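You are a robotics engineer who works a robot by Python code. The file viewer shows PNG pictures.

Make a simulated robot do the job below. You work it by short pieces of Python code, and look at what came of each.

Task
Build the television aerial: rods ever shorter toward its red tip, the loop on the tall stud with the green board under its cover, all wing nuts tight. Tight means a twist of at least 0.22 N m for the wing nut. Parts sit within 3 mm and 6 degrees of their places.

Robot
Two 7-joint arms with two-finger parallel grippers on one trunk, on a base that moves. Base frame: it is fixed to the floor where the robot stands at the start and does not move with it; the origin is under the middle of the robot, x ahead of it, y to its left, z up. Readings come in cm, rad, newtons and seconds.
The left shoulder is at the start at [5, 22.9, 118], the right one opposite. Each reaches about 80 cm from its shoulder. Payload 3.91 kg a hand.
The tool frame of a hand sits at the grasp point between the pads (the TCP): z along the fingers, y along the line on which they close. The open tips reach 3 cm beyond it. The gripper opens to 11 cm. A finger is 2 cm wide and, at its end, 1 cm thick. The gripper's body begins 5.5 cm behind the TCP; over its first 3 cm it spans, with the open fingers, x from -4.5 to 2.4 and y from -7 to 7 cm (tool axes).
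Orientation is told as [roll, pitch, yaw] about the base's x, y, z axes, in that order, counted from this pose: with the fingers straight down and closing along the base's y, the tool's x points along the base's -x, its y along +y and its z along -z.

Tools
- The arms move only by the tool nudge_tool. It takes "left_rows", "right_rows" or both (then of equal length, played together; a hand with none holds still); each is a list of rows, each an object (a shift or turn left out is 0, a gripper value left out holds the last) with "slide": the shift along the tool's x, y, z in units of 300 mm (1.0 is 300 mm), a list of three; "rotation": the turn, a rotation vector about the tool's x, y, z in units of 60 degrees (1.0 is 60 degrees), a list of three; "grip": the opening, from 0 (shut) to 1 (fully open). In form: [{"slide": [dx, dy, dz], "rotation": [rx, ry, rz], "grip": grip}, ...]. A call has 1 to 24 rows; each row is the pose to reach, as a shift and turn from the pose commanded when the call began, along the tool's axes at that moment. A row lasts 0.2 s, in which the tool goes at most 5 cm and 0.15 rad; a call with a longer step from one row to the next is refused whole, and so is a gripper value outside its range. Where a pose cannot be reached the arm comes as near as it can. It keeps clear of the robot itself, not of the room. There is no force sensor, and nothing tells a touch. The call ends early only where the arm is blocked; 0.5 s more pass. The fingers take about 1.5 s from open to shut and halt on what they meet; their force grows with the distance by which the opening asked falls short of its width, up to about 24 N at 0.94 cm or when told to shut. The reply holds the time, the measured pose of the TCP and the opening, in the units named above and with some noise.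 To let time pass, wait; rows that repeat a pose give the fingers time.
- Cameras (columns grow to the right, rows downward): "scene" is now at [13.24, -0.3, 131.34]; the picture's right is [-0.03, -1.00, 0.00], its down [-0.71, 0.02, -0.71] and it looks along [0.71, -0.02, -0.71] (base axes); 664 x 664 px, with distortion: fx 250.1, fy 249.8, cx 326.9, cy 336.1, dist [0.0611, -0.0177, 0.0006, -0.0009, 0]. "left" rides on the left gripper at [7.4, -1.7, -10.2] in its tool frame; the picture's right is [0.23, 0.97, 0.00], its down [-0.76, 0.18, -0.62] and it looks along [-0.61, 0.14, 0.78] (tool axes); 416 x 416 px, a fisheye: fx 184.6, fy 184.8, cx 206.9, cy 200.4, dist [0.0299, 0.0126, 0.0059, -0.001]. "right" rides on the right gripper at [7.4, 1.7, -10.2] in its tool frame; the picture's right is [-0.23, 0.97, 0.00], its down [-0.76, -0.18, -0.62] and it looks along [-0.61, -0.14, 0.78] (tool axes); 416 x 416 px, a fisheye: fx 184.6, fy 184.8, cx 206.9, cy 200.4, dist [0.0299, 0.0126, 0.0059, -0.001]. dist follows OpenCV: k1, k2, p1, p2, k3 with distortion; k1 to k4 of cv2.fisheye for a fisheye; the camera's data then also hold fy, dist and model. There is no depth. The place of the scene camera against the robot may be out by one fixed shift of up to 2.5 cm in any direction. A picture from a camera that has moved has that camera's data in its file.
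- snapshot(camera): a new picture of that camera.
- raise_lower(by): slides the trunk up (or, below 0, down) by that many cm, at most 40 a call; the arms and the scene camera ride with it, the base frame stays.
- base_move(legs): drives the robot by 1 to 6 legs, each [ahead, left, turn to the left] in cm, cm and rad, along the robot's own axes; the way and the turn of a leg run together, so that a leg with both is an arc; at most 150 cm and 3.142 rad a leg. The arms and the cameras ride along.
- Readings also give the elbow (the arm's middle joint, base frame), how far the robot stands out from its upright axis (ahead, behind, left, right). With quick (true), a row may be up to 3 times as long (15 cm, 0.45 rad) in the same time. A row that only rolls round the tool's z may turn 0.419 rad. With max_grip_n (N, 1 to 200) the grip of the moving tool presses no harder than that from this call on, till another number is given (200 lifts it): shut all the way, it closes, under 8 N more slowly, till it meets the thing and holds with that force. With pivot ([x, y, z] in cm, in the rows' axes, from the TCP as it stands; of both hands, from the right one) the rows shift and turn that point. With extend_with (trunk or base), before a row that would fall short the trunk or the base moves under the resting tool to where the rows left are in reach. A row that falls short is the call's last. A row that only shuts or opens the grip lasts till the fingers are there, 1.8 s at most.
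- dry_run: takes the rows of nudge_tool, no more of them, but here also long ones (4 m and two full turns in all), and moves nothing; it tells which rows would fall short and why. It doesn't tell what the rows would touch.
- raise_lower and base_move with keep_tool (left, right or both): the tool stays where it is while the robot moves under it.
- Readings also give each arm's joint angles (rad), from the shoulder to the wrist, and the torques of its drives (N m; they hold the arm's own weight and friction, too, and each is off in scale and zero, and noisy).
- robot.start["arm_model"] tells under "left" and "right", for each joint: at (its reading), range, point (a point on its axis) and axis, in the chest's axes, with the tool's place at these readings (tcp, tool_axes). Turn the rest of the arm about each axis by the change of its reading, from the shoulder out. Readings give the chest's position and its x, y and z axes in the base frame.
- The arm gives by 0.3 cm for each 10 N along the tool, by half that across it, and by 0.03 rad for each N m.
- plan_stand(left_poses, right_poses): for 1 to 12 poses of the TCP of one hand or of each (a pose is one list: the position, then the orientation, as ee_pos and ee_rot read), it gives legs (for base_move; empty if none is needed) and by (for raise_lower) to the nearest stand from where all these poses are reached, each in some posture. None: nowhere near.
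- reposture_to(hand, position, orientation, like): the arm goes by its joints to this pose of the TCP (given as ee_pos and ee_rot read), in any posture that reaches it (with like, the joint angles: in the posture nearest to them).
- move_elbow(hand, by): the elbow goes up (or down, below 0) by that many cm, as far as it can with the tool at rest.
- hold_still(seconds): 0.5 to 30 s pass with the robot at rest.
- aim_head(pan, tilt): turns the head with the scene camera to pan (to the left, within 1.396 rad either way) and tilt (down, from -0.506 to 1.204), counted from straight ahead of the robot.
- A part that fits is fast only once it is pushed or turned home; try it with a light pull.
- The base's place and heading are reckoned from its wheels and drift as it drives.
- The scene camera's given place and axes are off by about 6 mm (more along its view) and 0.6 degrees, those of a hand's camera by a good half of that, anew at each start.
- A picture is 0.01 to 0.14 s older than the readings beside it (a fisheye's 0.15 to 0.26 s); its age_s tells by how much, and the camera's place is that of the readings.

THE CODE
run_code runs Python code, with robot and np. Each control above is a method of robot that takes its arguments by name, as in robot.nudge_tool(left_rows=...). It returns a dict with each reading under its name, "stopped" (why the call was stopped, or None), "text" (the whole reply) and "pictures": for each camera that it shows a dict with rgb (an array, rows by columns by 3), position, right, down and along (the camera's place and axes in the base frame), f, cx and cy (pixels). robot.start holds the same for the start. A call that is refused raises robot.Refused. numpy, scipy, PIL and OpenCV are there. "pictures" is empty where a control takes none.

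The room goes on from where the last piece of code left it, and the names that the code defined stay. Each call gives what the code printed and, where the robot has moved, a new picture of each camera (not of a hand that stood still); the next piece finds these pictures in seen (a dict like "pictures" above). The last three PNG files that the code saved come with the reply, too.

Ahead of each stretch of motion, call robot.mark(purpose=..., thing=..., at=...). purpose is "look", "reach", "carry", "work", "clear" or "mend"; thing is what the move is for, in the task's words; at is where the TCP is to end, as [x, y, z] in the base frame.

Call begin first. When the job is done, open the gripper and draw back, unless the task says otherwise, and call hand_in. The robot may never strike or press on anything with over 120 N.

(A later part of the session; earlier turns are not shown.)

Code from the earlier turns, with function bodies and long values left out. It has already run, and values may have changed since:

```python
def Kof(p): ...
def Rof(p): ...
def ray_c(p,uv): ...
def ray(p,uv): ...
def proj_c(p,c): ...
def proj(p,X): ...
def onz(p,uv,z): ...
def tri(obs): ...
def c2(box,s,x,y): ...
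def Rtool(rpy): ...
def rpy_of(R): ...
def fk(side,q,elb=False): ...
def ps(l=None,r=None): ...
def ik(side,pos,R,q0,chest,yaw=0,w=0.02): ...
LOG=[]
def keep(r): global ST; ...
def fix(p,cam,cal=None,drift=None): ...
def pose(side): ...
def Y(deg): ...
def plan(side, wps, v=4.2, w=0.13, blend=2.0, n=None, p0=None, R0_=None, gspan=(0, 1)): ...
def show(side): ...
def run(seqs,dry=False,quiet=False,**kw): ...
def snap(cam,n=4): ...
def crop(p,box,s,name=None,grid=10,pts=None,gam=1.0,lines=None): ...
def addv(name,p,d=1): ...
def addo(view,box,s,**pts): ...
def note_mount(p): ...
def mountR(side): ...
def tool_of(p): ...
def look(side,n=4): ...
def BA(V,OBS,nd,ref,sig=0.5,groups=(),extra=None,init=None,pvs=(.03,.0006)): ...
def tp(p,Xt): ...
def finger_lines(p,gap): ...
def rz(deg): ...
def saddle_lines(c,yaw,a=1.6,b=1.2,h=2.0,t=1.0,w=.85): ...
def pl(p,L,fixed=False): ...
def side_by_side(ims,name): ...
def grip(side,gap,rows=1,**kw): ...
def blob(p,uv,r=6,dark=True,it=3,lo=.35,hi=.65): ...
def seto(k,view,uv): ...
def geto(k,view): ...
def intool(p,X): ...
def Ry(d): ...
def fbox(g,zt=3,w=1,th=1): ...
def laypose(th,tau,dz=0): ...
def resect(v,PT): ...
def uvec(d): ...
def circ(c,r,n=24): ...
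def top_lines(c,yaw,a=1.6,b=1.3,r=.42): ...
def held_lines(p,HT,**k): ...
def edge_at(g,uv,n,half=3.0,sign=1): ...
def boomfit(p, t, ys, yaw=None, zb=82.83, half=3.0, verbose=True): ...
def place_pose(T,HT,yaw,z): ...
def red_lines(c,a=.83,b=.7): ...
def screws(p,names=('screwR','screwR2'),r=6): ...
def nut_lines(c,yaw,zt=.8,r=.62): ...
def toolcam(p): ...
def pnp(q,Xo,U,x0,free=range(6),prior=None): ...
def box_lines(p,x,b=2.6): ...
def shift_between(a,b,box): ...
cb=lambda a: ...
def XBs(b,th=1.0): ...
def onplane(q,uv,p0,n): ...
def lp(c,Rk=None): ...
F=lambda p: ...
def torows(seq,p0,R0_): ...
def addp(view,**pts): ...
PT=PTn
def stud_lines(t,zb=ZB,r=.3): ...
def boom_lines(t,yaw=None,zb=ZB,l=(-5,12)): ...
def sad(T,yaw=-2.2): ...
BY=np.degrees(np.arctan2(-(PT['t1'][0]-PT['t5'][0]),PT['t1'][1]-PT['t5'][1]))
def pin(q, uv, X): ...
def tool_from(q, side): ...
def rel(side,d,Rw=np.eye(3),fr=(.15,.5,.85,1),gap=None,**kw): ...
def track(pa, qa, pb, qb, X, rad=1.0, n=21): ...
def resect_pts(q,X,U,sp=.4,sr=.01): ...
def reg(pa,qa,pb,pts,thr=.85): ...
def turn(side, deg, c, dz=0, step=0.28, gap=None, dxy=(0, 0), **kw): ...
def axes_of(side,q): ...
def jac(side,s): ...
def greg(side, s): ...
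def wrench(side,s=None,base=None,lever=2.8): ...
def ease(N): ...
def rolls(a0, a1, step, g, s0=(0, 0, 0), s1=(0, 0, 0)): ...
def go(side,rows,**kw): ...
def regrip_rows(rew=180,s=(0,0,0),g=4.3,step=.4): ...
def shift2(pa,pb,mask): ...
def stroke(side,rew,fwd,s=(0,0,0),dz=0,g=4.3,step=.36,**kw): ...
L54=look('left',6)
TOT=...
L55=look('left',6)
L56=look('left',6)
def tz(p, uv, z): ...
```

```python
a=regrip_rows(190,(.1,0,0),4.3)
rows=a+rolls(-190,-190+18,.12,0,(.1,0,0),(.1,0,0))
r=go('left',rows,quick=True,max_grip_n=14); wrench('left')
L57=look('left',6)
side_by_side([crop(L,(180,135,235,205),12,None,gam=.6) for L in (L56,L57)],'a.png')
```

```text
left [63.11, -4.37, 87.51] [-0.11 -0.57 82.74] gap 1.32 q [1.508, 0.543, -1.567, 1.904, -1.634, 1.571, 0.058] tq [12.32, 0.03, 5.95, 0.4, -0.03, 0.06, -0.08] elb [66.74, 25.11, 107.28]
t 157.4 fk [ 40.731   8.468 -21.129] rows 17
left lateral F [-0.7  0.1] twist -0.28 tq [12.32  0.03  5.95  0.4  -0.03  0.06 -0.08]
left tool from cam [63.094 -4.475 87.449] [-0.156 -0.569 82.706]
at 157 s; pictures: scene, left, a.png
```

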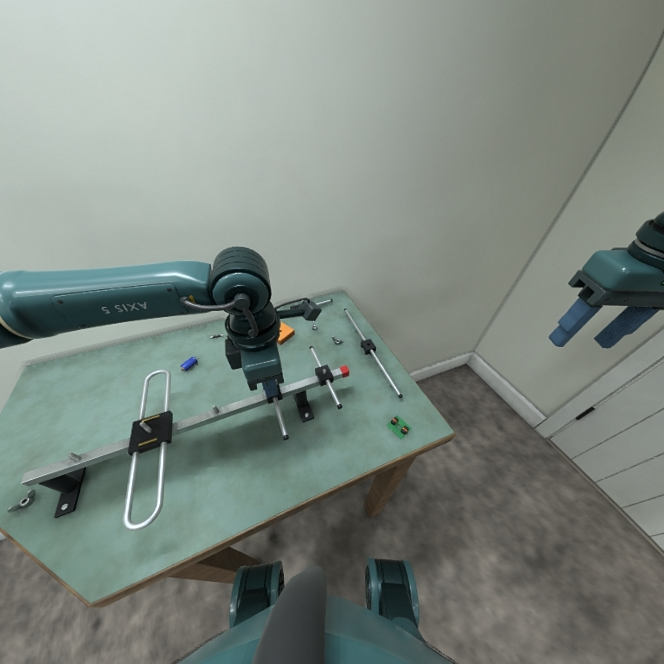

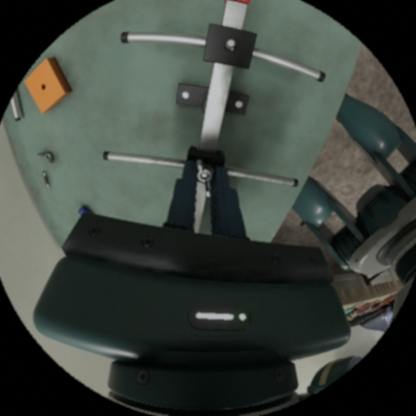

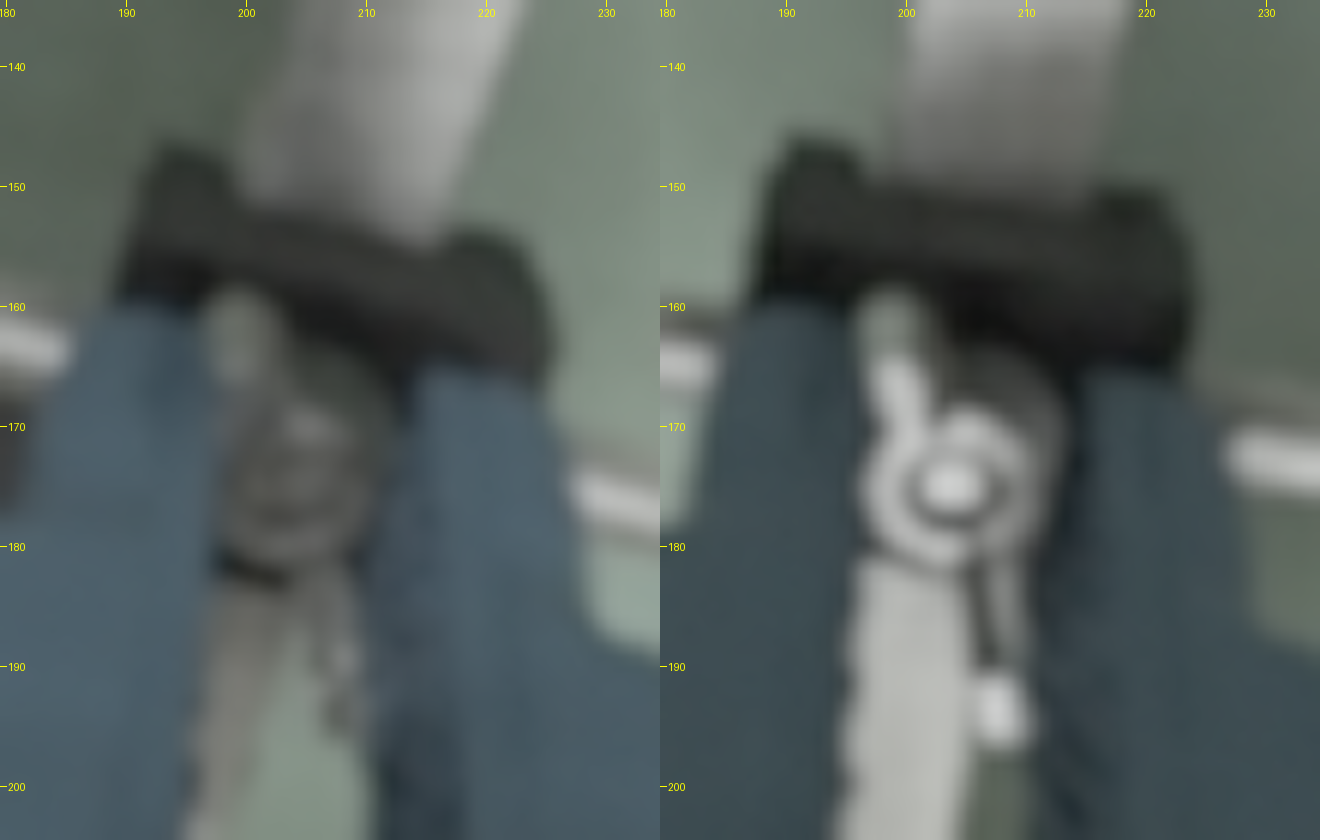

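```python
r=go('left',rolls(0,10,.07,0),max_grip_n=200); wrench('left')
L58=look('left',6)
side_by_side([crop(L,(180,135,235,205),12,None,gam=.6) for L in (L57,L58)],'a.png')
```

```text
left [63.13, -4.37, 87.51] [ 0.06 -0.4  72.88] gap 1.24 q [1.506, 0.545, -1.567, 1.904, -1.632, 1.567, -0.117] tq [11.25, 0.91, 4.6, 0.34, 0.01, 0.55, -0.02] elb [66.74, 25.11, 107.28]
t 158.9 fk [ 40.696   8.46  -21.203] rows 5
left lateral F [-0.9 -2.2] twist -0.22 tq [11.25  0.91  4.6   0.34  0.01  0.55 -0.02]
left tool from cam [63.184 -4.474 87.482] [ 0.021 -0.396 72.861]
at 159 s; pictures: scene, left, a.png
```

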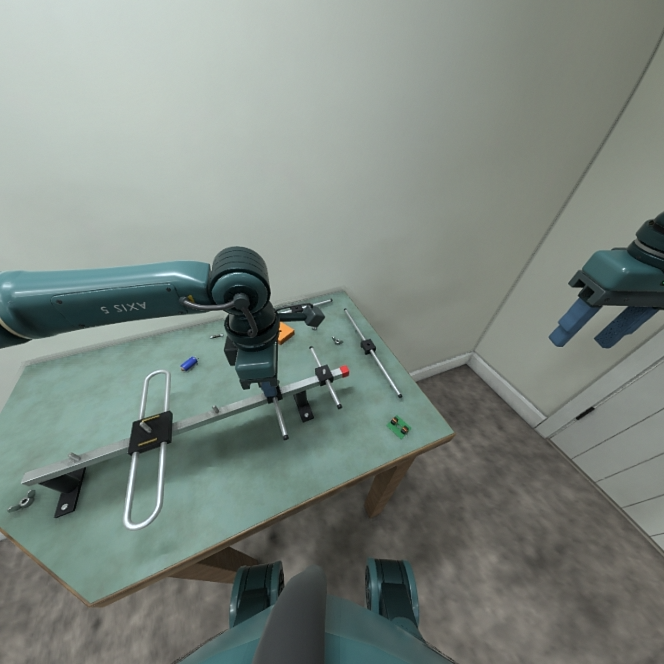

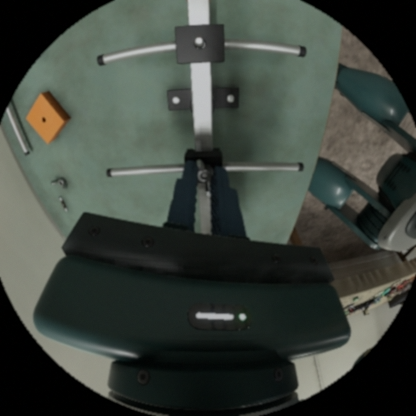

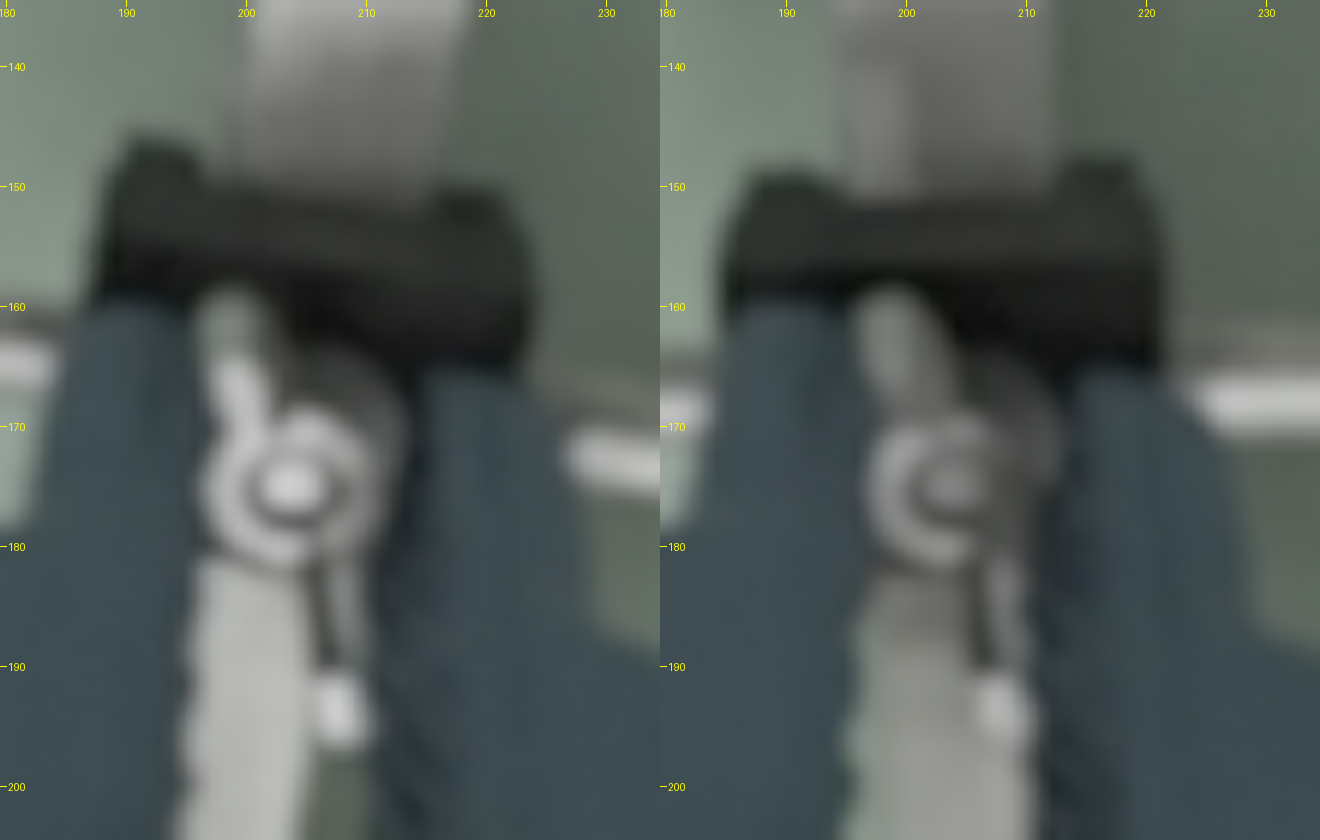

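```python
r=go('left',rolls(0,20,.1,0)); wrench('left')
L59=look('left',6)
side_by_side([crop(L,(180,135,235,205),12,None,gam=.6) for L in (L58,L59)],'a.png')
```

```text
left [63.13, -4.38, 87.51] [ 0.   -0.29 53.46] gap 1.28 q [1.51, 0.546, -1.569, 1.909, -1.635, 1.564, -0.452] tq [11.51, 0.25, 4.92, 0.93, 0.58, 0.85, -0.54] elb [66.57, 25.5, 106.85]
t 160.3 fk [ 40.696   8.439 -21.114] rows 6
left lateral F [ 1.4 -4. ] twist -0.74 tq [11.51  0.25  4.92  0.93  0.58  0.85 -0.54]
left tool from cam [63.017 -4.385 87.528] [-0.007 -0.372 53.522]
at 160 s; pictures: scene, left, a.png
```

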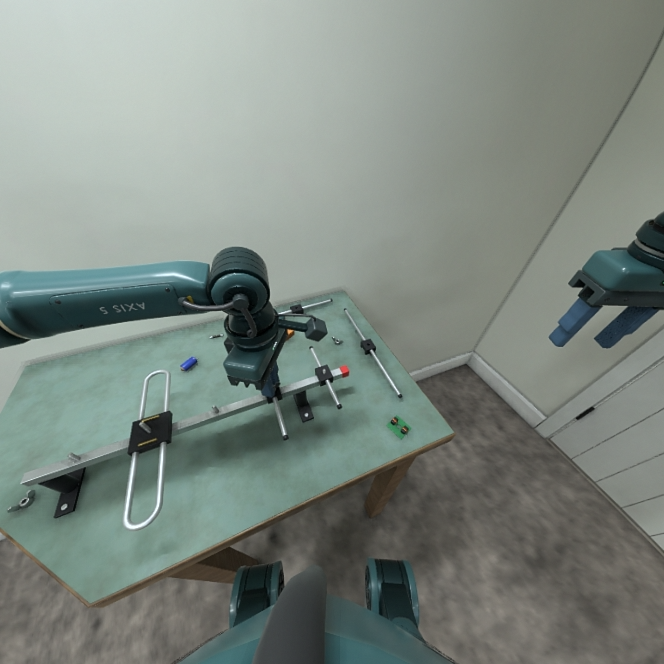

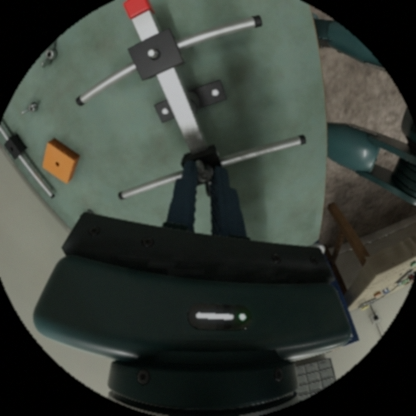

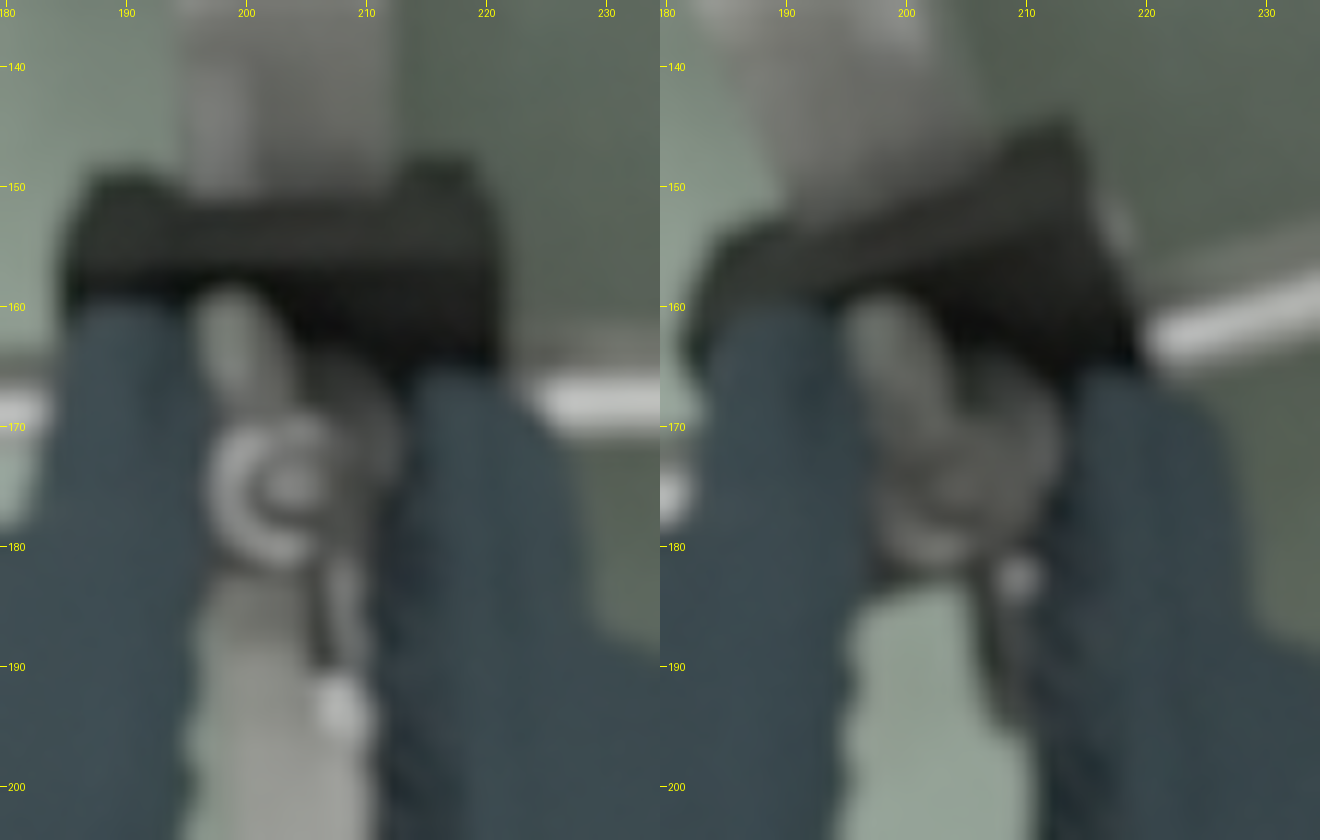

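```python
S24=snap('scene',6); qS=F(S24)
print({k:np.round(v,2).tolist() for k,v in PT.items()})
U=proj(qS,np.array([PT['t1'],PT['t3'],PT['t5']])); print(U)
a=crop(S24,(0,440,110,530),9,None,gam=.8,pts=U,lines=pl(S24,[circ([64.5,34.4,76.7],.6)]))
b=crop(S24,(300,350,350,400),14,None,gam=.8,pts=U)
side_by_side([a,b],'a.png'); print(ST['chest position'])
```

```text
{'A0': [55.57, -28.12, 77.24], 'A1': [85.12, -30.52, 77.25], 'Ah': [70.28, -29.31, 77.78], 'B0': [90.93, -7.15, 77.25], 'B1': [90.78, -28.87, 77.25], 'Bh': [90.95, -17.95, 77.78], 'C0': [68.49, 34.85, 77.25], 'C1': [83.08, 34.08, 77.25], 'Cc0': [74.08, 33.27, 77.78], 'Cc1': [74.07, 35.73, 77.78], 'Cc2': [77.26, 35.63, 77.78], 'Cc3': [77.16, 33.14, 77.78], 'Cfar': [69.89, -14.43, 83.68], 'Ch': [75.69, 34.47, 77.78], 'D0': [71.96, 40.06, 77.24], 'D1': [90.1, 39.23, 77.25], 'E0': [73.57, -1.91, 77.78], 'E1': [71.47, -0.41, 77.78], 'E2': [73.31, 2.19, 77.78], 'E3': [75.4, 0.69, 77.78], 'Eh': [73.43, 0.14, 77.78], 'b1': [64.0, 24.03, 82.97], 'b2': [63.66, 14.58, 82.98], 'b3': [63.3, 5.14, 82.98], 'b4': [62.98, -4.38, 82.98], 'b5': [62.6, -14.34, 82.97], 'board': [50.71, -24.56, 76.13], 'boomE0': [63.5, 30.52, 82.97], 'boomE1': [64.94, 30.56, 82.97], 'coil1': [51.78, -24.24, 76.71], 'coil2': [49.57, -24.96, 76.7], 'cornerFR': [45.89, -33.57, 75.54], 'cornerL': [70.57, 45.13, 75.54], 'cover': [83.93, -11.05, 77.56], 'footL0': [60.27, 30.07, 76.14], 'footL1': [60.21, 27.66, 76.13], 'footL2': [68.16, 27.37, 76.13], 'footL3': [68.24, 29.82, 76.13], 'footR0': [58.88, -8.0, 76.13], 'footR1': [58.78, -10.39, 76.13], 'footR2': [66.82, -8.32, 76.13], 'footR3': [66.74, -10.7, 76.14], 'looph': [89.9, 20.53, 77.74], 'n1': [64.51, 34.49, 76.57], 'n1w0': [65.29, 33.52, 77.42], 'n1w1': [63.72, 35.46, 77.42], 'n2': [83.47, 26.85, 76.58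], 'n4': [86.99, -0.48, 76.54], 'n5': [75.33, -23.47, 76.43], 'n6': [82.8, -20.14, 76.3], 'red': [62.44, -18.58, 82.9], 'screwL': [61.22, 28.87, 76.47], 'screwL2': [67.23, 28.62, 76.47], 'screwR': [59.82, -9.24, 76.47], 'screwR2': [65.83, -9.51, 76.47], 't1': [63.98, 24.03, 84.69], 't2': [63.68, 14.55, 86.25], 't3': [63.34, 5.11, 84.69], 't4': [62.97, -4.37, 84.69], 't5': [62.62, -14.34, 84.68], 'w2a': [83.25, 25.64, 77.43], 'w2b': [83.79, 28.07, 77.42]}
[[ 65.017 452.355]
 [209.54  404.064]
 [319.691 367.851]]
[22.29, 3.33, 108.72]
at 160 s; pictures: a.png
```

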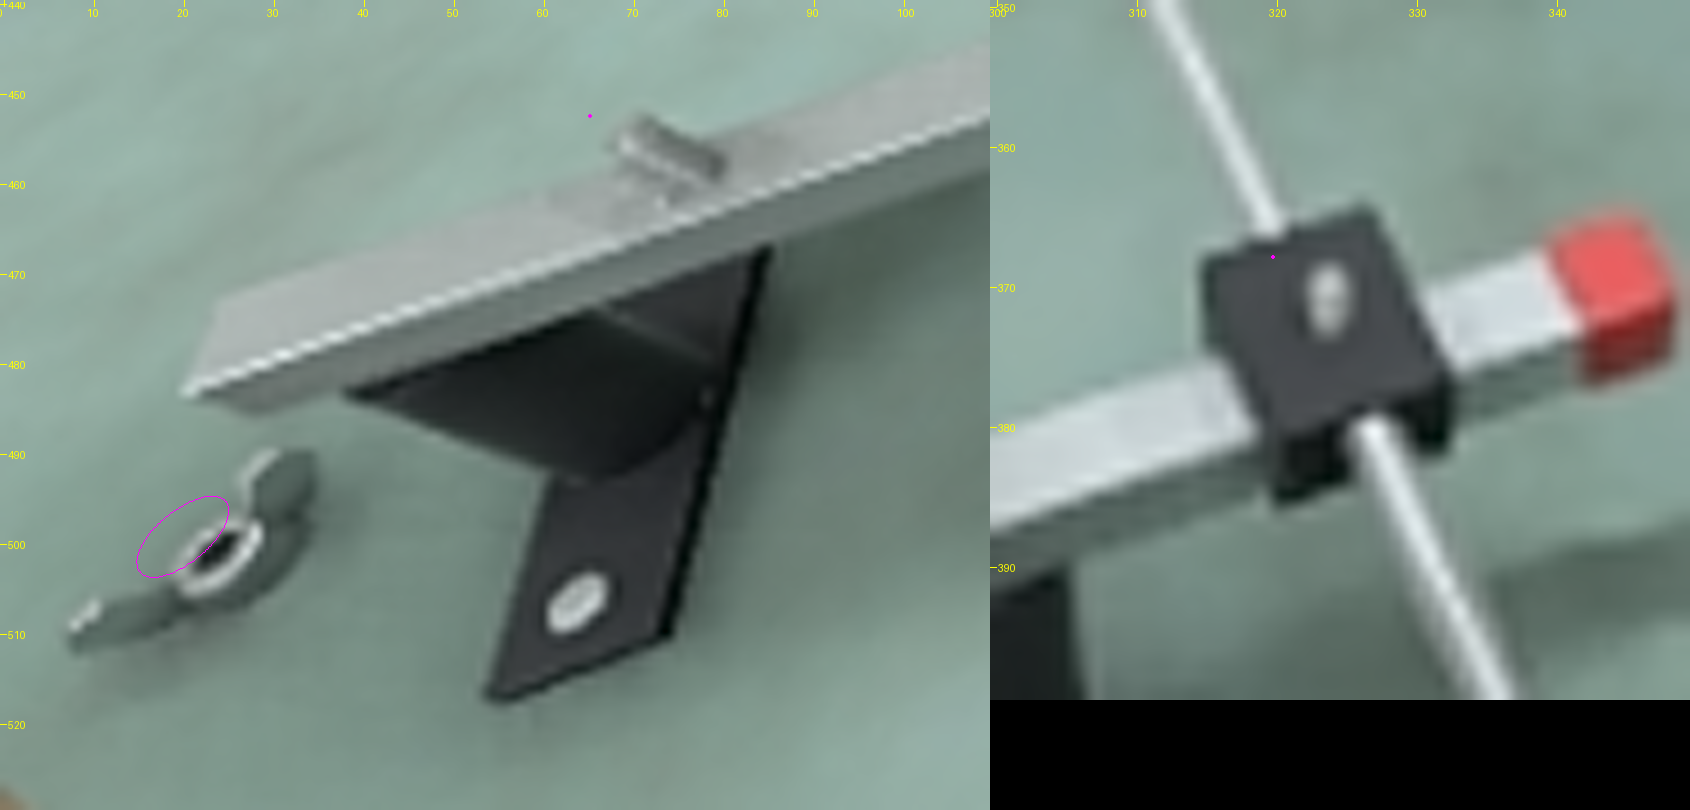

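```python
robot.mark(purpose='clear',thing='wing nut on the fourth stud',at=[63.1,-3.5,91])
grip('left',2.4)
t,R=pose('left')
robot.mark(purpose='reach',thing='wing nut for the shortest rod',at=[64.5,34.5,79.1])
seq=plan('left',[(t+[0,0,3.6],Y(53.3),3.2),([63.5,12,91.8],Y(48),4.6),([64.5,33.5,90.5],Y(39),4.8),([64.5,34.6,87],Y(39),4.8),([64.5,34.6,82.8],Y(39),4.8)],blend=1.2)
print(np.array([s[0] for s in seq]).round(1))
r=run({'left':seq},dry=True)
```

```text
left [63.07, -4.27, 87.52] [ 0.57 -0.23 52.54] gap 2.39 q [1.508, 0.548, -1.569, 1.906, -1.627, 1.567, -0.475] tq [11.82, 0.56, 6.17, -0.09, 0.21, 0.05, 0.16] elb [66.57, 25.5, 106.85]
[[63.1 -4.3 88.5]
 [63.1 -3.5 90.9]
 [63.2  0.3 91.3]
 [63.3  4.4 91.5]
 [63.4  8.6 91.7]
 [63.5 12.7 91.7]
 [63.7 16.8 91.5]
 [63.9 20.9 91.3]
 [64.1 25.  91. ]
 [64.3 29.1 90.8]
 [64.5 32.9 90.2]
 [64.5 34.5 86.9]
 [64.5 34.6 83.8]
 [64.5 34.6 82.8]]
14 every row is in reach
at 161 s; pictures: scene, left
```

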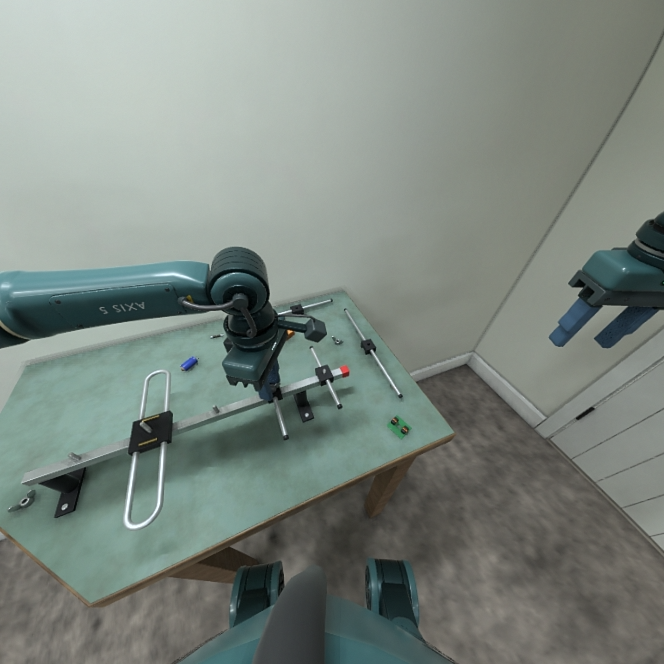

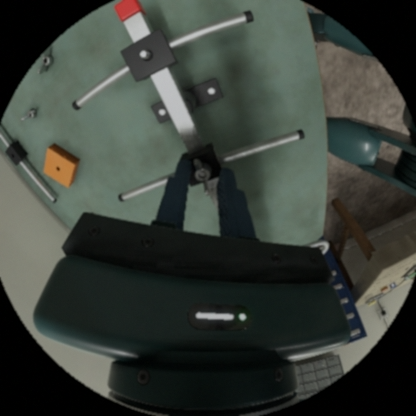

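```python
r=run({'left':seq+[seq[-1]]})
L60=look('left',6)
a=crop(L60,(140,90,280,230),7,'a.png',gam=.8,lines=pl(L60,[circ([64.51,34.49,76.65],.6),[PT['n1w0'],PT['n1w1']]]))
```

```text
left [64.56, 34.74, 82.72] [-0.17 -0.23 38.9 ] gap 4.79 q [1.381, 1.833, -1.651, 2.178, -1.688, 1.323, -1.71] tq [1.49, 2.54, 5.38, 0.41, 0.14, 0.07, 0.22] elb [42.01, 52.86, 109.11]
t 164.0 rows 15 chest [22.27, 3.39, 108.1]
left tool from cam [64.453 34.821 82.574] [-0.162 -0.22  38.944]
at 164 s; pictures: scene, left, a.png
```

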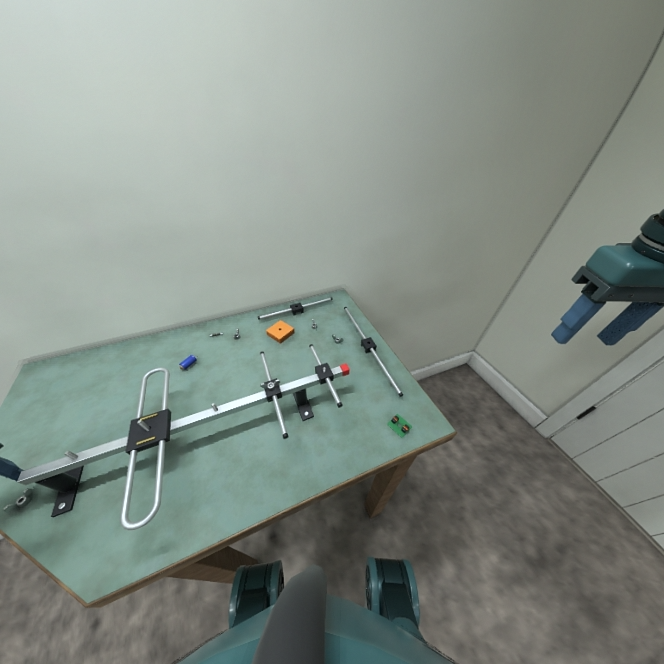

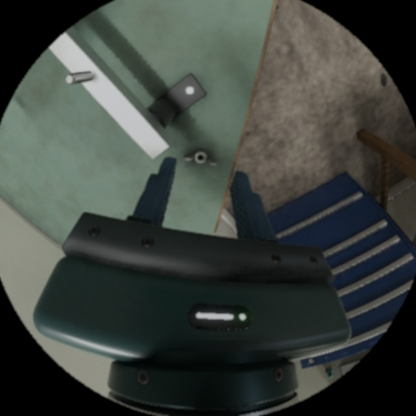

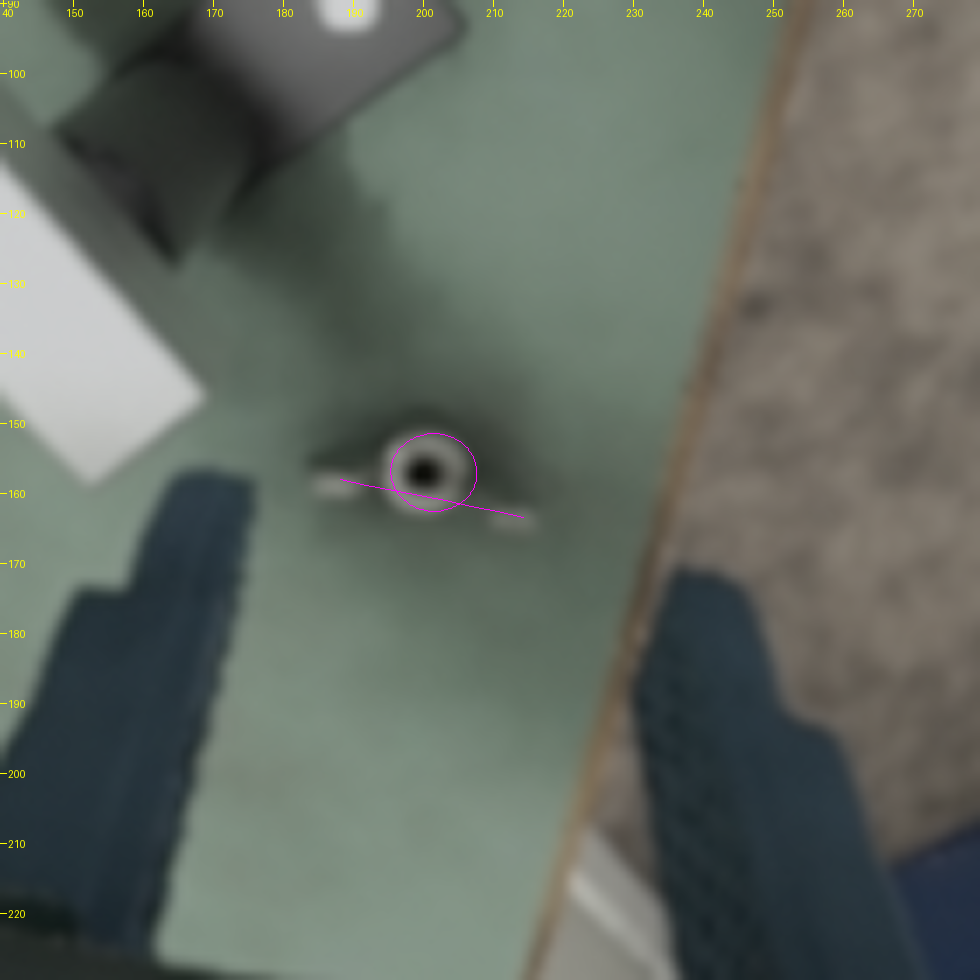

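```python
q=F(L60); h=onz(q,blob(L60,(200,157),3),76.65); w0=onz(q,(187.3,158.7),77.42); w1=onz(q,(212.7,163.8),77.42)
print(h,(w0+w1)/2,np.degrees(np.arctan2(*(w1-w0)[1::-1])),intool(L60,h))
print(onz(q,(189.3,90.3),76.47),PT['screwL'], onz(q,(168.7,146),82.98),onz(q,(152.3,158.8),82.98))
print(proj(q,PT['t1']))
```

```text
[64.62 34.41 76.65] [64.636 34.456 77.42 ] 129.0352342614607 [ 0.151 -0.408  5.924]
[61.387 28.923 76.47 ] [61.221 28.868 76.468] [63.514 30.453 82.98 ] [64.878 30.396 82.98 ]
[66.513 75.684]
at 164 s; pictures: none, as the robot has not moved
```

```python
t,R=pose('left'); g=np.array([64.6,34.42,79.12])
seq=plan('left',[((t+g)/2*[1,1,0]+[0,0,81.5],Y(39),4.5),(g,Y(39),4.3)],v=2.0,blend=.5)
r=run({'left':seq+[seq[-1]]}); wrench('left')
L61=look('left',4)
a=crop(L61,(165,135,250,210),9,None,gam=.7); print(tz(L61,blob(L61,(204,177),3.5),2.45))
a.save('a.png')
```

```text
left [64.7, 34.17, 79.38] [-0.06 -0.17 38.85] gap 4.31 q [1.325, 1.777, -1.712, 2.147, -1.747, 1.222, -1.67] tq [2.26, 3.52, 5.39, 0.73, 0.2, 0.1, 0.18] elb [43.31, 52.54, 109.04]
t 165.5 rows 5 chest [22.27, 3.39, 108.1]
left lateral F [0.4 0.1] twist -0.02 tq [2.26 3.52 5.39 0.73 0.2  0.1  0.18]
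left tool from cam [64.641 34.145 79.33 ] [-0.071 -0.175 38.898]
Traceback (most recent call last):
  File "code112", line 5, in <module>
    a=crop(L61,(165,135,250,210),9,None,gam=.7); print(tz(L61,blob(L61,(204,177),3.5),2.45))
                                                              ~~~~^^^^^^^^^^^^^^^^^^^
  File "code20", line 5, in blob
    yy,xx=np.mgrid[int(round(v))-r-1:int(round(v))+r+2,int(round(u))-r-1:int(round(u))+r+2]; a=g[yy,xx]; d=np.hypot(xx-u,yy-v)
                                                                                               ~^^^^^^^
IndexError: arrays used as indices must be of integer (or boolean) type
at 165 s; pictures: scene, left
```

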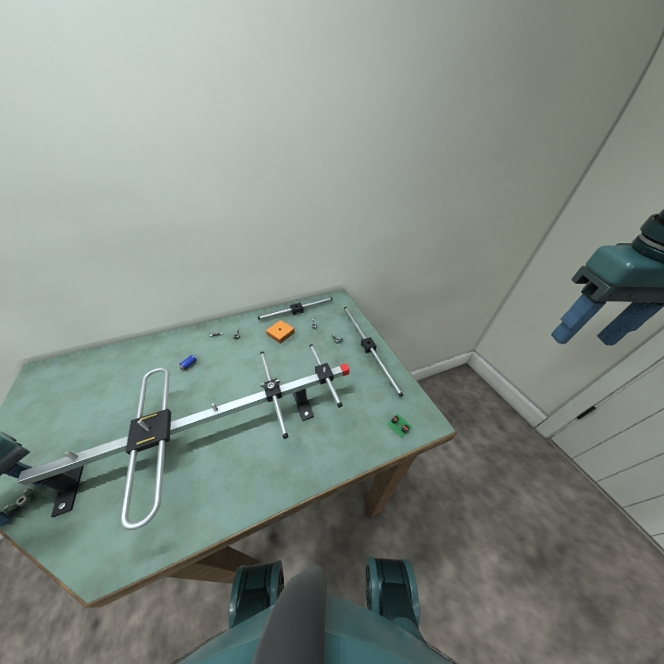

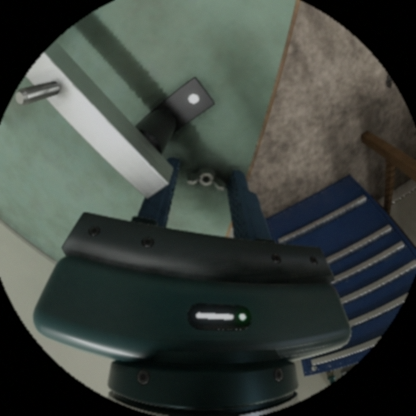

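```python
u=blob(L61,(206.5,179),4); q=F(L61); h2=onz(q,u,76.65); print(u,h2,intool(L61,h2)); print(tri([(F(L60),blob(L60,(200,157),3)),(q,u)]))
for z in (2.4,2.55,2.7): print(tz(L61,u,z))
print(fk('left',ST['left_joint angles'])[0],fk('left',LOG[-2]['left_joint angles'])[0])
a=crop(L61,(165,135,250,210),9,'a.png',gam=.7)
```

```text
[205.704 178.877] [64.639 34.424 76.65 ] [-0.165  0.222  2.681]
(array([64.585, 34.365, 76.773]), [[-0.1, 0.0], [0.1, -0.0]])
[0.008 0.183 2.4  ]
[-0.085  0.204  2.55 ]
[-0.177  0.225  2.7  ]
[ 27.413  44.66  -28.705] [ 26.992  45.139 -25.474]
at 165 s; pictures: a.png
```

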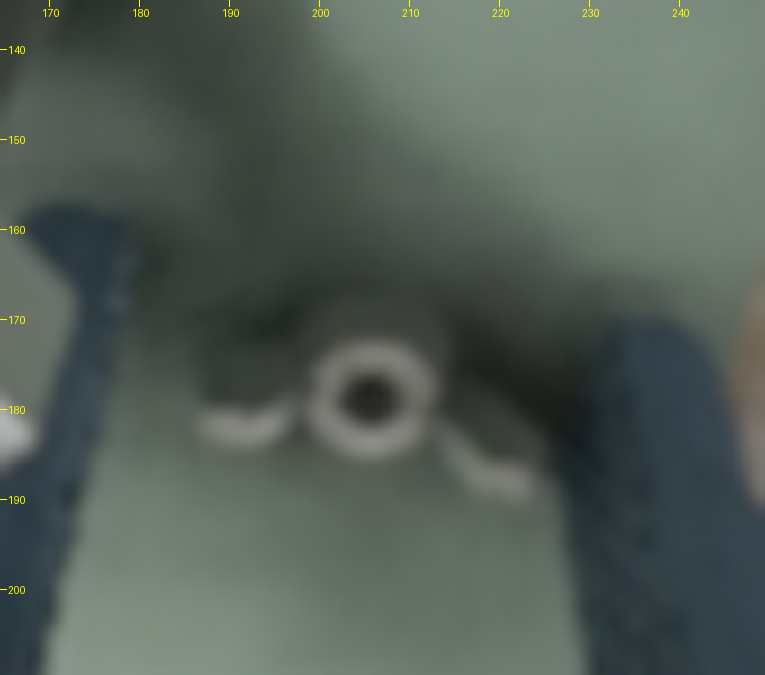

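```python
s=[-.13/30,.2/30,.17/30]
go('left',[{'slide':s,'rotation':[0,0,0],'grip':4.3/11},{'slide':s,'rotation':[0,0,0],'grip':0.}],max_grip_n=16)
L62=look('left',4); u=blob(L62,(204,177),4); print(u,tz(L62,u,2.45))
assert 3.1<ST['left_finger_gap']<3.4
t,R=pose('left')
robot.mark(purpose='carry',thing='wing nut for the shortest rod',at=[62.77,-14.42,87.7])
seq=plan('left',[(t+[0,.1,6.5],Y(39),0),([64.4,32,91],Y(52),0),([63.6,10,92],Y(125),0),([62.8,-12.5,91],Y(192),0),([62.77,-14.42,88.75],Y(195),0)],v=4.0,w=.19,blend=1.2)
print(np.array([np.r_[s[0],np.degrees(rpy_of(s[1]))[2]] for s in seq]).round(1))
r=robot.dry_run(left_rows=torows(seq,*pose('left'))); print(r['text'])
```

```text
left [64.71, 34.37, 79.12] [-0.06 -0.29 38.85] gap 3.28 q [1.319, 1.78, -1.717, 2.145, -1.752, 1.211, -1.674] tq [1.8, 3.39, 5.12, 0.47, 0.11, 0.08, 0.19] elb [43.5, 52.54, 108.9]
t 166.5 fk [ 27.272  44.796 -28.962] rows 2
left tool from cam [64.602 34.385 79.146] [-0.064 -0.219 38.945]
[203.351 179.39 ] [-0.115  0.013  2.45 ]
[[  64.6   34.4   80.1   39. ]
 [  64.6   34.4   83.1   39. ]
 [  64.6   33.9   86.9   42. ]
 [  64.4   32.2   90.2   50.6]
 [  64.3   29.3   91.1   61. ]
 [  64.2   26.1   91.3   71.7]
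 [  64.1   22.8   91.4   82.4]
 [  63.9   19.6   91.6   93.1]
 [  63.8   16.4   91.7  103.8]
 [  63.7   13.2   91.9  114.5]
 [  63.6    9.9   92.   125.2]
 [  63.5    6.3   91.8  135.9]
 [  63.3    2.8   91.7  146.6]
 [  63.2   -0.8   91.5  157.3]
 [  63.1   -4.4   91.4  168. ]
 [  63.    -8.    91.2  178.7]
 [  62.8  -11.6   90.9 -170.6]
 [  62.8  -13.8   89.5 -166. ]
 [  62.8  -14.4   88.8 -165. ]]
every row is in reach
at 167 s; pictures: scene, left
```

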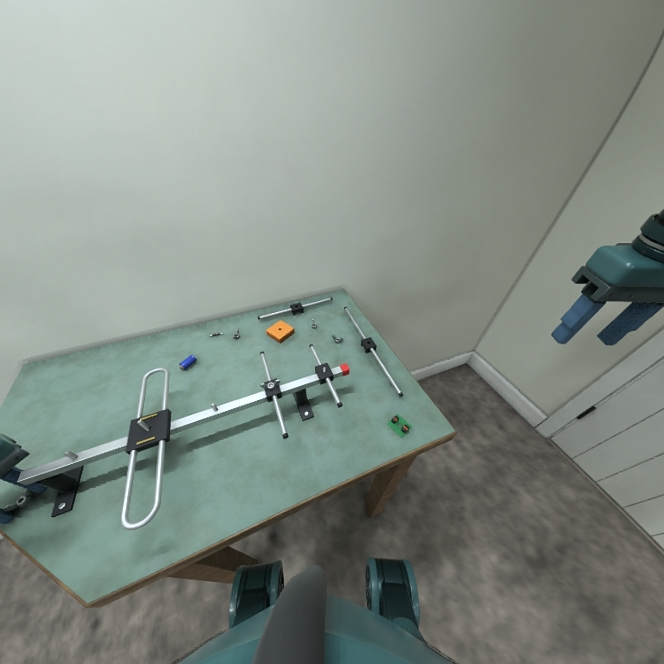

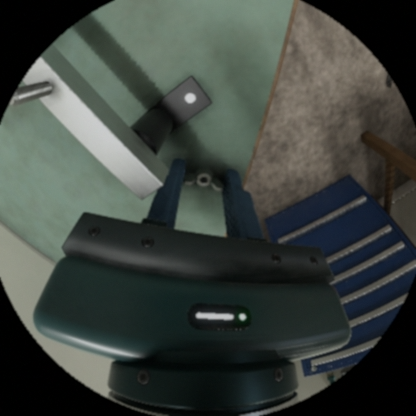

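```python
S25=snap('scene',8)
r=run({'left':seq+[seq[-1]]},quick=True)
L63=look('left',6); S26=snap('scene',8)
a=crop(L63,(170,130,245,205),10,None,gam=.6)
b=crop(S26,(300,345,350,395),15,None,gam=.7)
side_by_side([a,b],'a.png'); crop(S25,(300,345,350,395),15,'b.png',gam=.7)
```

```text
left [62.84, -14.51, 88.87] [   0.     -0.06 -164.78] gap 3.28 q [1.562, 0.225, -1.576, 1.574, -1.58, 1.564, 2.007] tq [13.58, 0.79, 6.3, 0.17, 0.04, -0.01, 0.15] elb [65.88, 15.28, 108.18]
t 170.7 rows 20 chest [22.35, 3.4, 108.36]
left tool from cam [ 62.683 -14.481  88.911] [  -0.046   -0.021 -164.821]
at 171 s; pictures: scene, left, a.png, b.png
```

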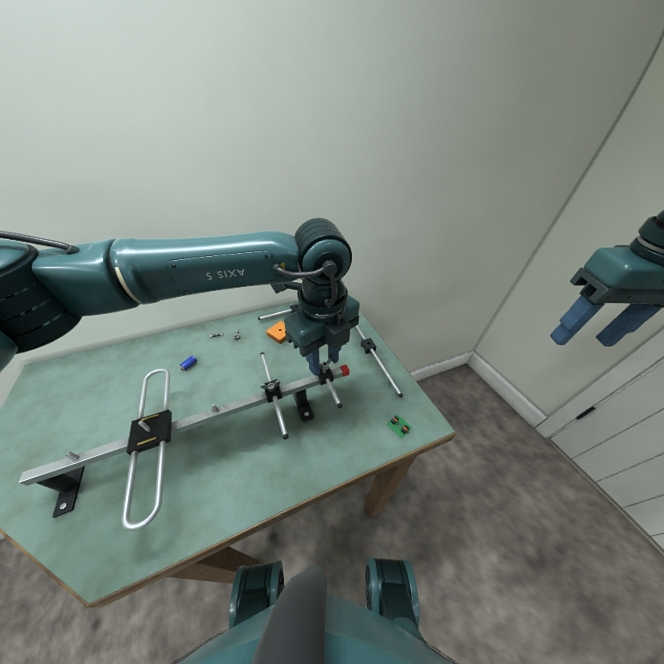

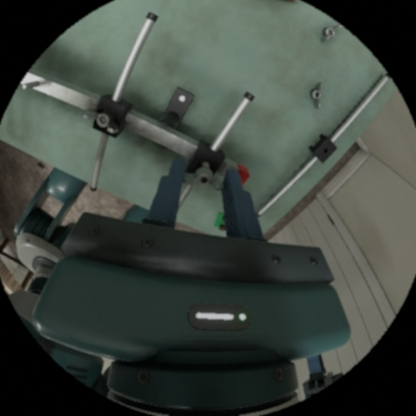

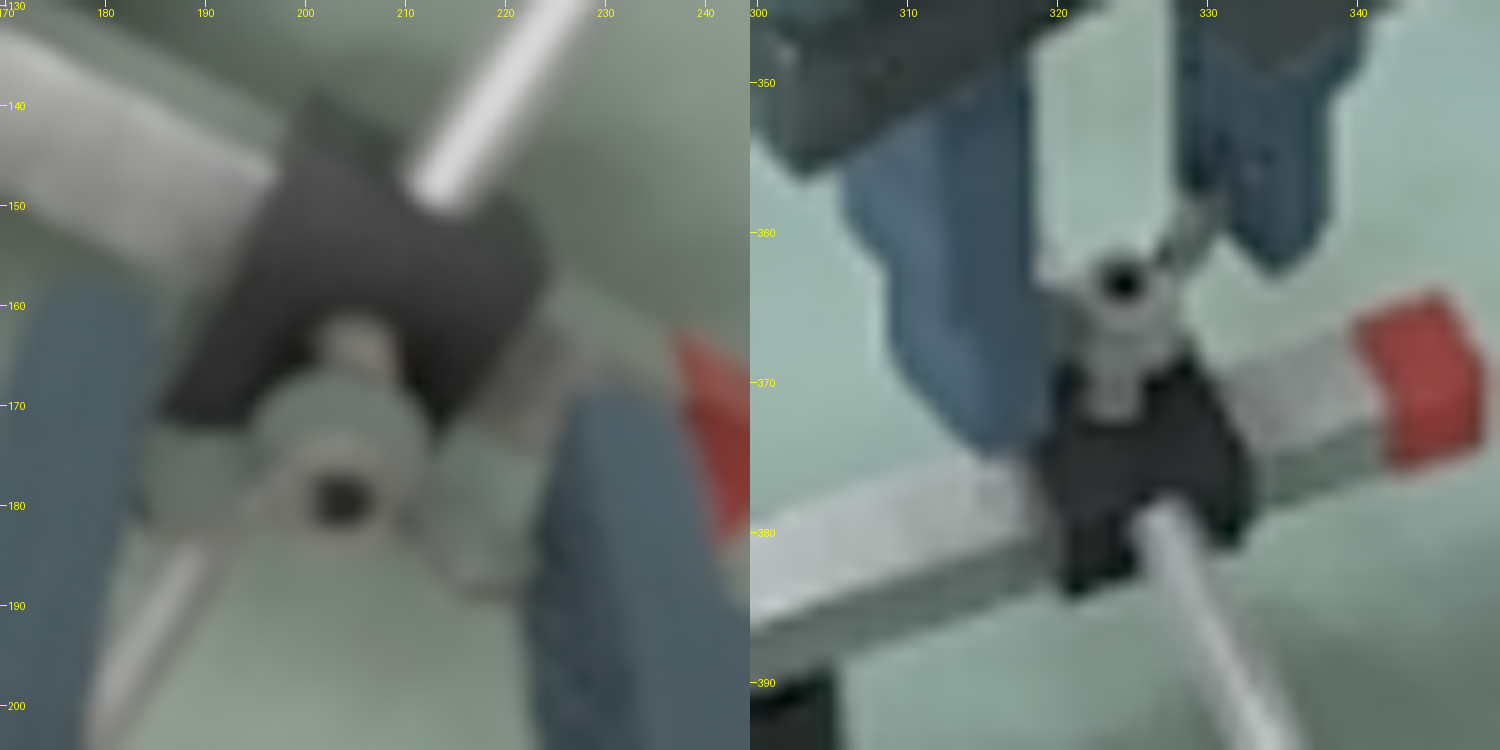

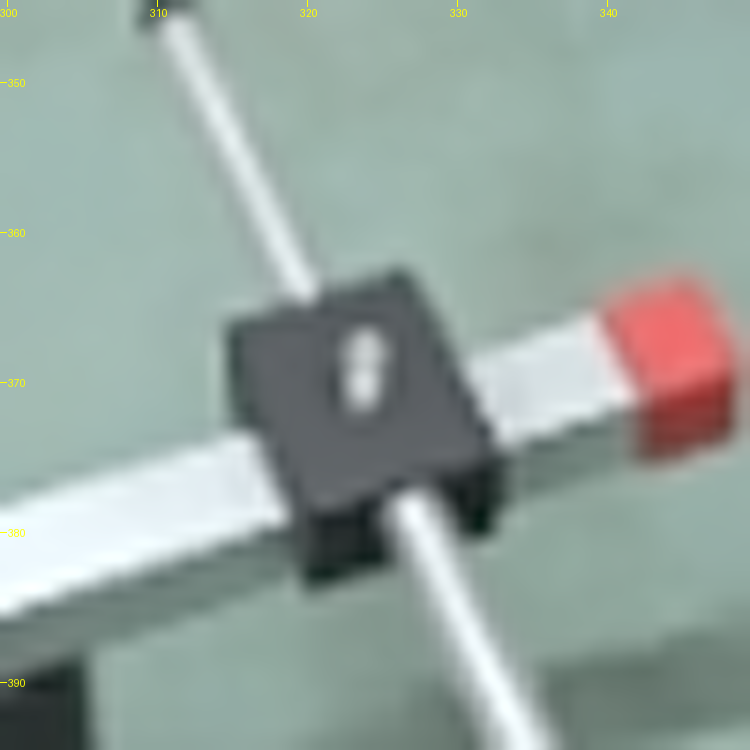

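```python
def nut_vs_stud(L,S,uS_stud,uL_base,uL_nut,uS_nut,T,side='left',zb=84.08):
    T=np.array(T,float); qS=pin(F(S),uS_stud,T); qL=pin(F(L),uL_base,[T[0],T[1],zb]); X,res=tri([(qL,uL_nut),(qS,uS_nut)])
    t,R=tool_from(qL,side); print('nut-stud',(X-T).round(3),res,'nut in tool',((X-t)@R).round(3),'tool',t.round(2)); return X-T,qL,qS
sh=shift_between(S25,S26,(328,380,350,412))[0]; sh2=shift_between(S25,S26,(295,392,318,425))[0]; print(sh,sh2)
uS=np.array([323.85,367.9])+(sh+sh2)/2
uLn=blob(L63,(203.6,179.6),4); uSn=blob(S26,(324.4,363.3),2); print(uLn,uSn)
d,qL,qS=nut_vs_stud(L63,S26,uS,(204.9,164.6),uLn,uSn,PT['t5'])
T=np.array(PT['t5']); X=T+d
ln=sad(T,BY)+[circ(T,.3),circ(X,.6),circ(X-[0,0,.8],.7)]
a=crop(L63,(170,130,245,205),10,None,gam=.6,lines=pl(qL,ln,True))
b=crop(S26,(300,345,350,395),15,None,gam=.7,lines=pl(qS,ln,True))
side_by_side([a,b],'a.png')
```

```text
[0.017 1.01 ] [0.134 1.268]
[203.795 179.733] [324.313 363.489]
nut-stud [-0.154 -0.015  1.808] [[0.2, 0.1], [-0.1, 0.1]] nut in tool [-0.129  0.071  2.419] tool [ 62.57 -14.26  88.91]
at 171 s; pictures: a.png
```

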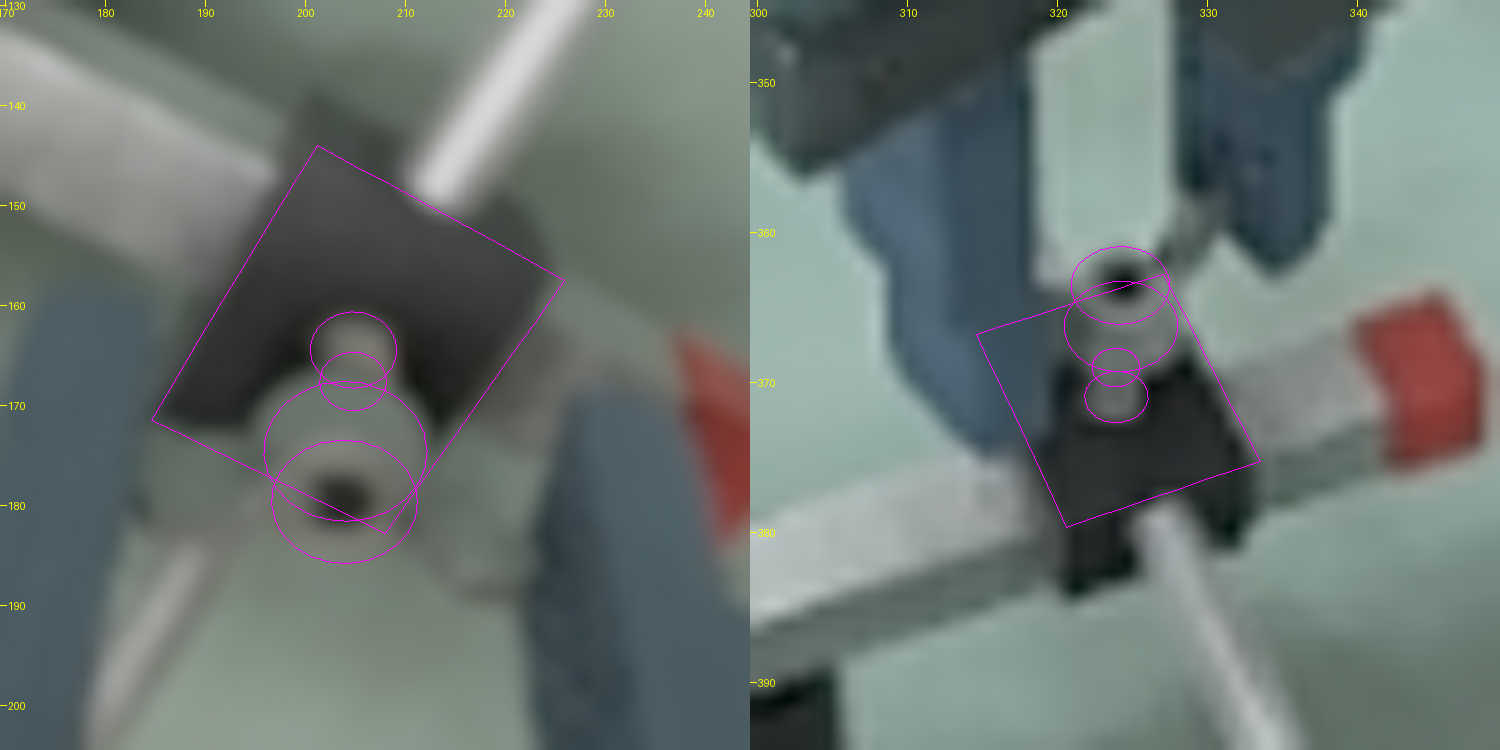

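```python
t,R=pose('left'); dd=np.array([.15,.01,0])
seq=[(t+dd*a+[0,0,-z],R,0) for a,z in((.7,.25),(1,.65),(1,1.0),(1,1.2),(1,1.25),(1,1.25))]
r=run({'left':seq}); wrench('left')
L64=look('left',6); S27=snap('scene',8)
sh=shift_between(S25,S27,(328,382,350,412))[0]; sh2=shift_between(S25,S27,(295,392,318,425))[0]; print(sh,sh2)
uS=np.array([323.85,367.9])+(sh+sh2)/2
uLn=blob(L64,(203.6,179.6),4); uSn=blob(S27,(324.,367),2); print(uLn,uSn)
qS=pin(F(S27),uS,T); qL=reg(L63,qL,L64,[(PT['screwR2'],1.2),(T+[1.6,0,-.6],1.3),(T+[7,-.2,-1],1.),(PT['t4'],1.5),(T+[0,-3.5,-1.7],1.)])
X,res=tri([(qL,uLn),(qS,uSn)]); print(X-T,res)
ln=sad(T,BY)+[circ(T,.3),circ(X,.6),circ(X-[0,0,.8],.7)]
a=crop(L64,(170,130,245,205),10,None,gam=.6,lines=pl(qL,ln,True))
b=crop(S27,(300,345,350,395),15,None,gam=.7,lines=pl(qS,ln,True))
side_by_side([a,b],'a.png')
```

```text
left [62.83, -14.4, 87.84] [  -0.23    0.   -164.9 ] gap 3.28 q [1.545, 0.225, -1.588, 1.567, -1.597, 1.548, 1.998] tq [12.58, 1.16, 5.68, -0.74, -0.37, -0.3, 0.2] elb [66.13, 15.33, 107.57]
t 172.0 rows 6 chest [22.31, 3.43, 108.36]
left lateral F [-2.  2.] twist -0.0 tq [12.58  1.16  5.68 -0.74 -0.37 -0.3   0.2 ]
left tool from cam [ 62.8   -14.436  87.677] [  -0.104   -0.003 -165.024]
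[0.137 0.969] [0.091 1.2  ]
[203.428 179.804] [324.    366.531]
resect [-0.128  0.163  0.007 -0.004 -0.003  0.003] res [-0.  -0.1 -0.2  0.5  0.1 -0.3  0.2  0. ]
[ 0.04  -0.034  0.677] [[0.0, 0.0], [-0.0, 0.0]]
at 172 s; pictures: scene, left, a.png
```

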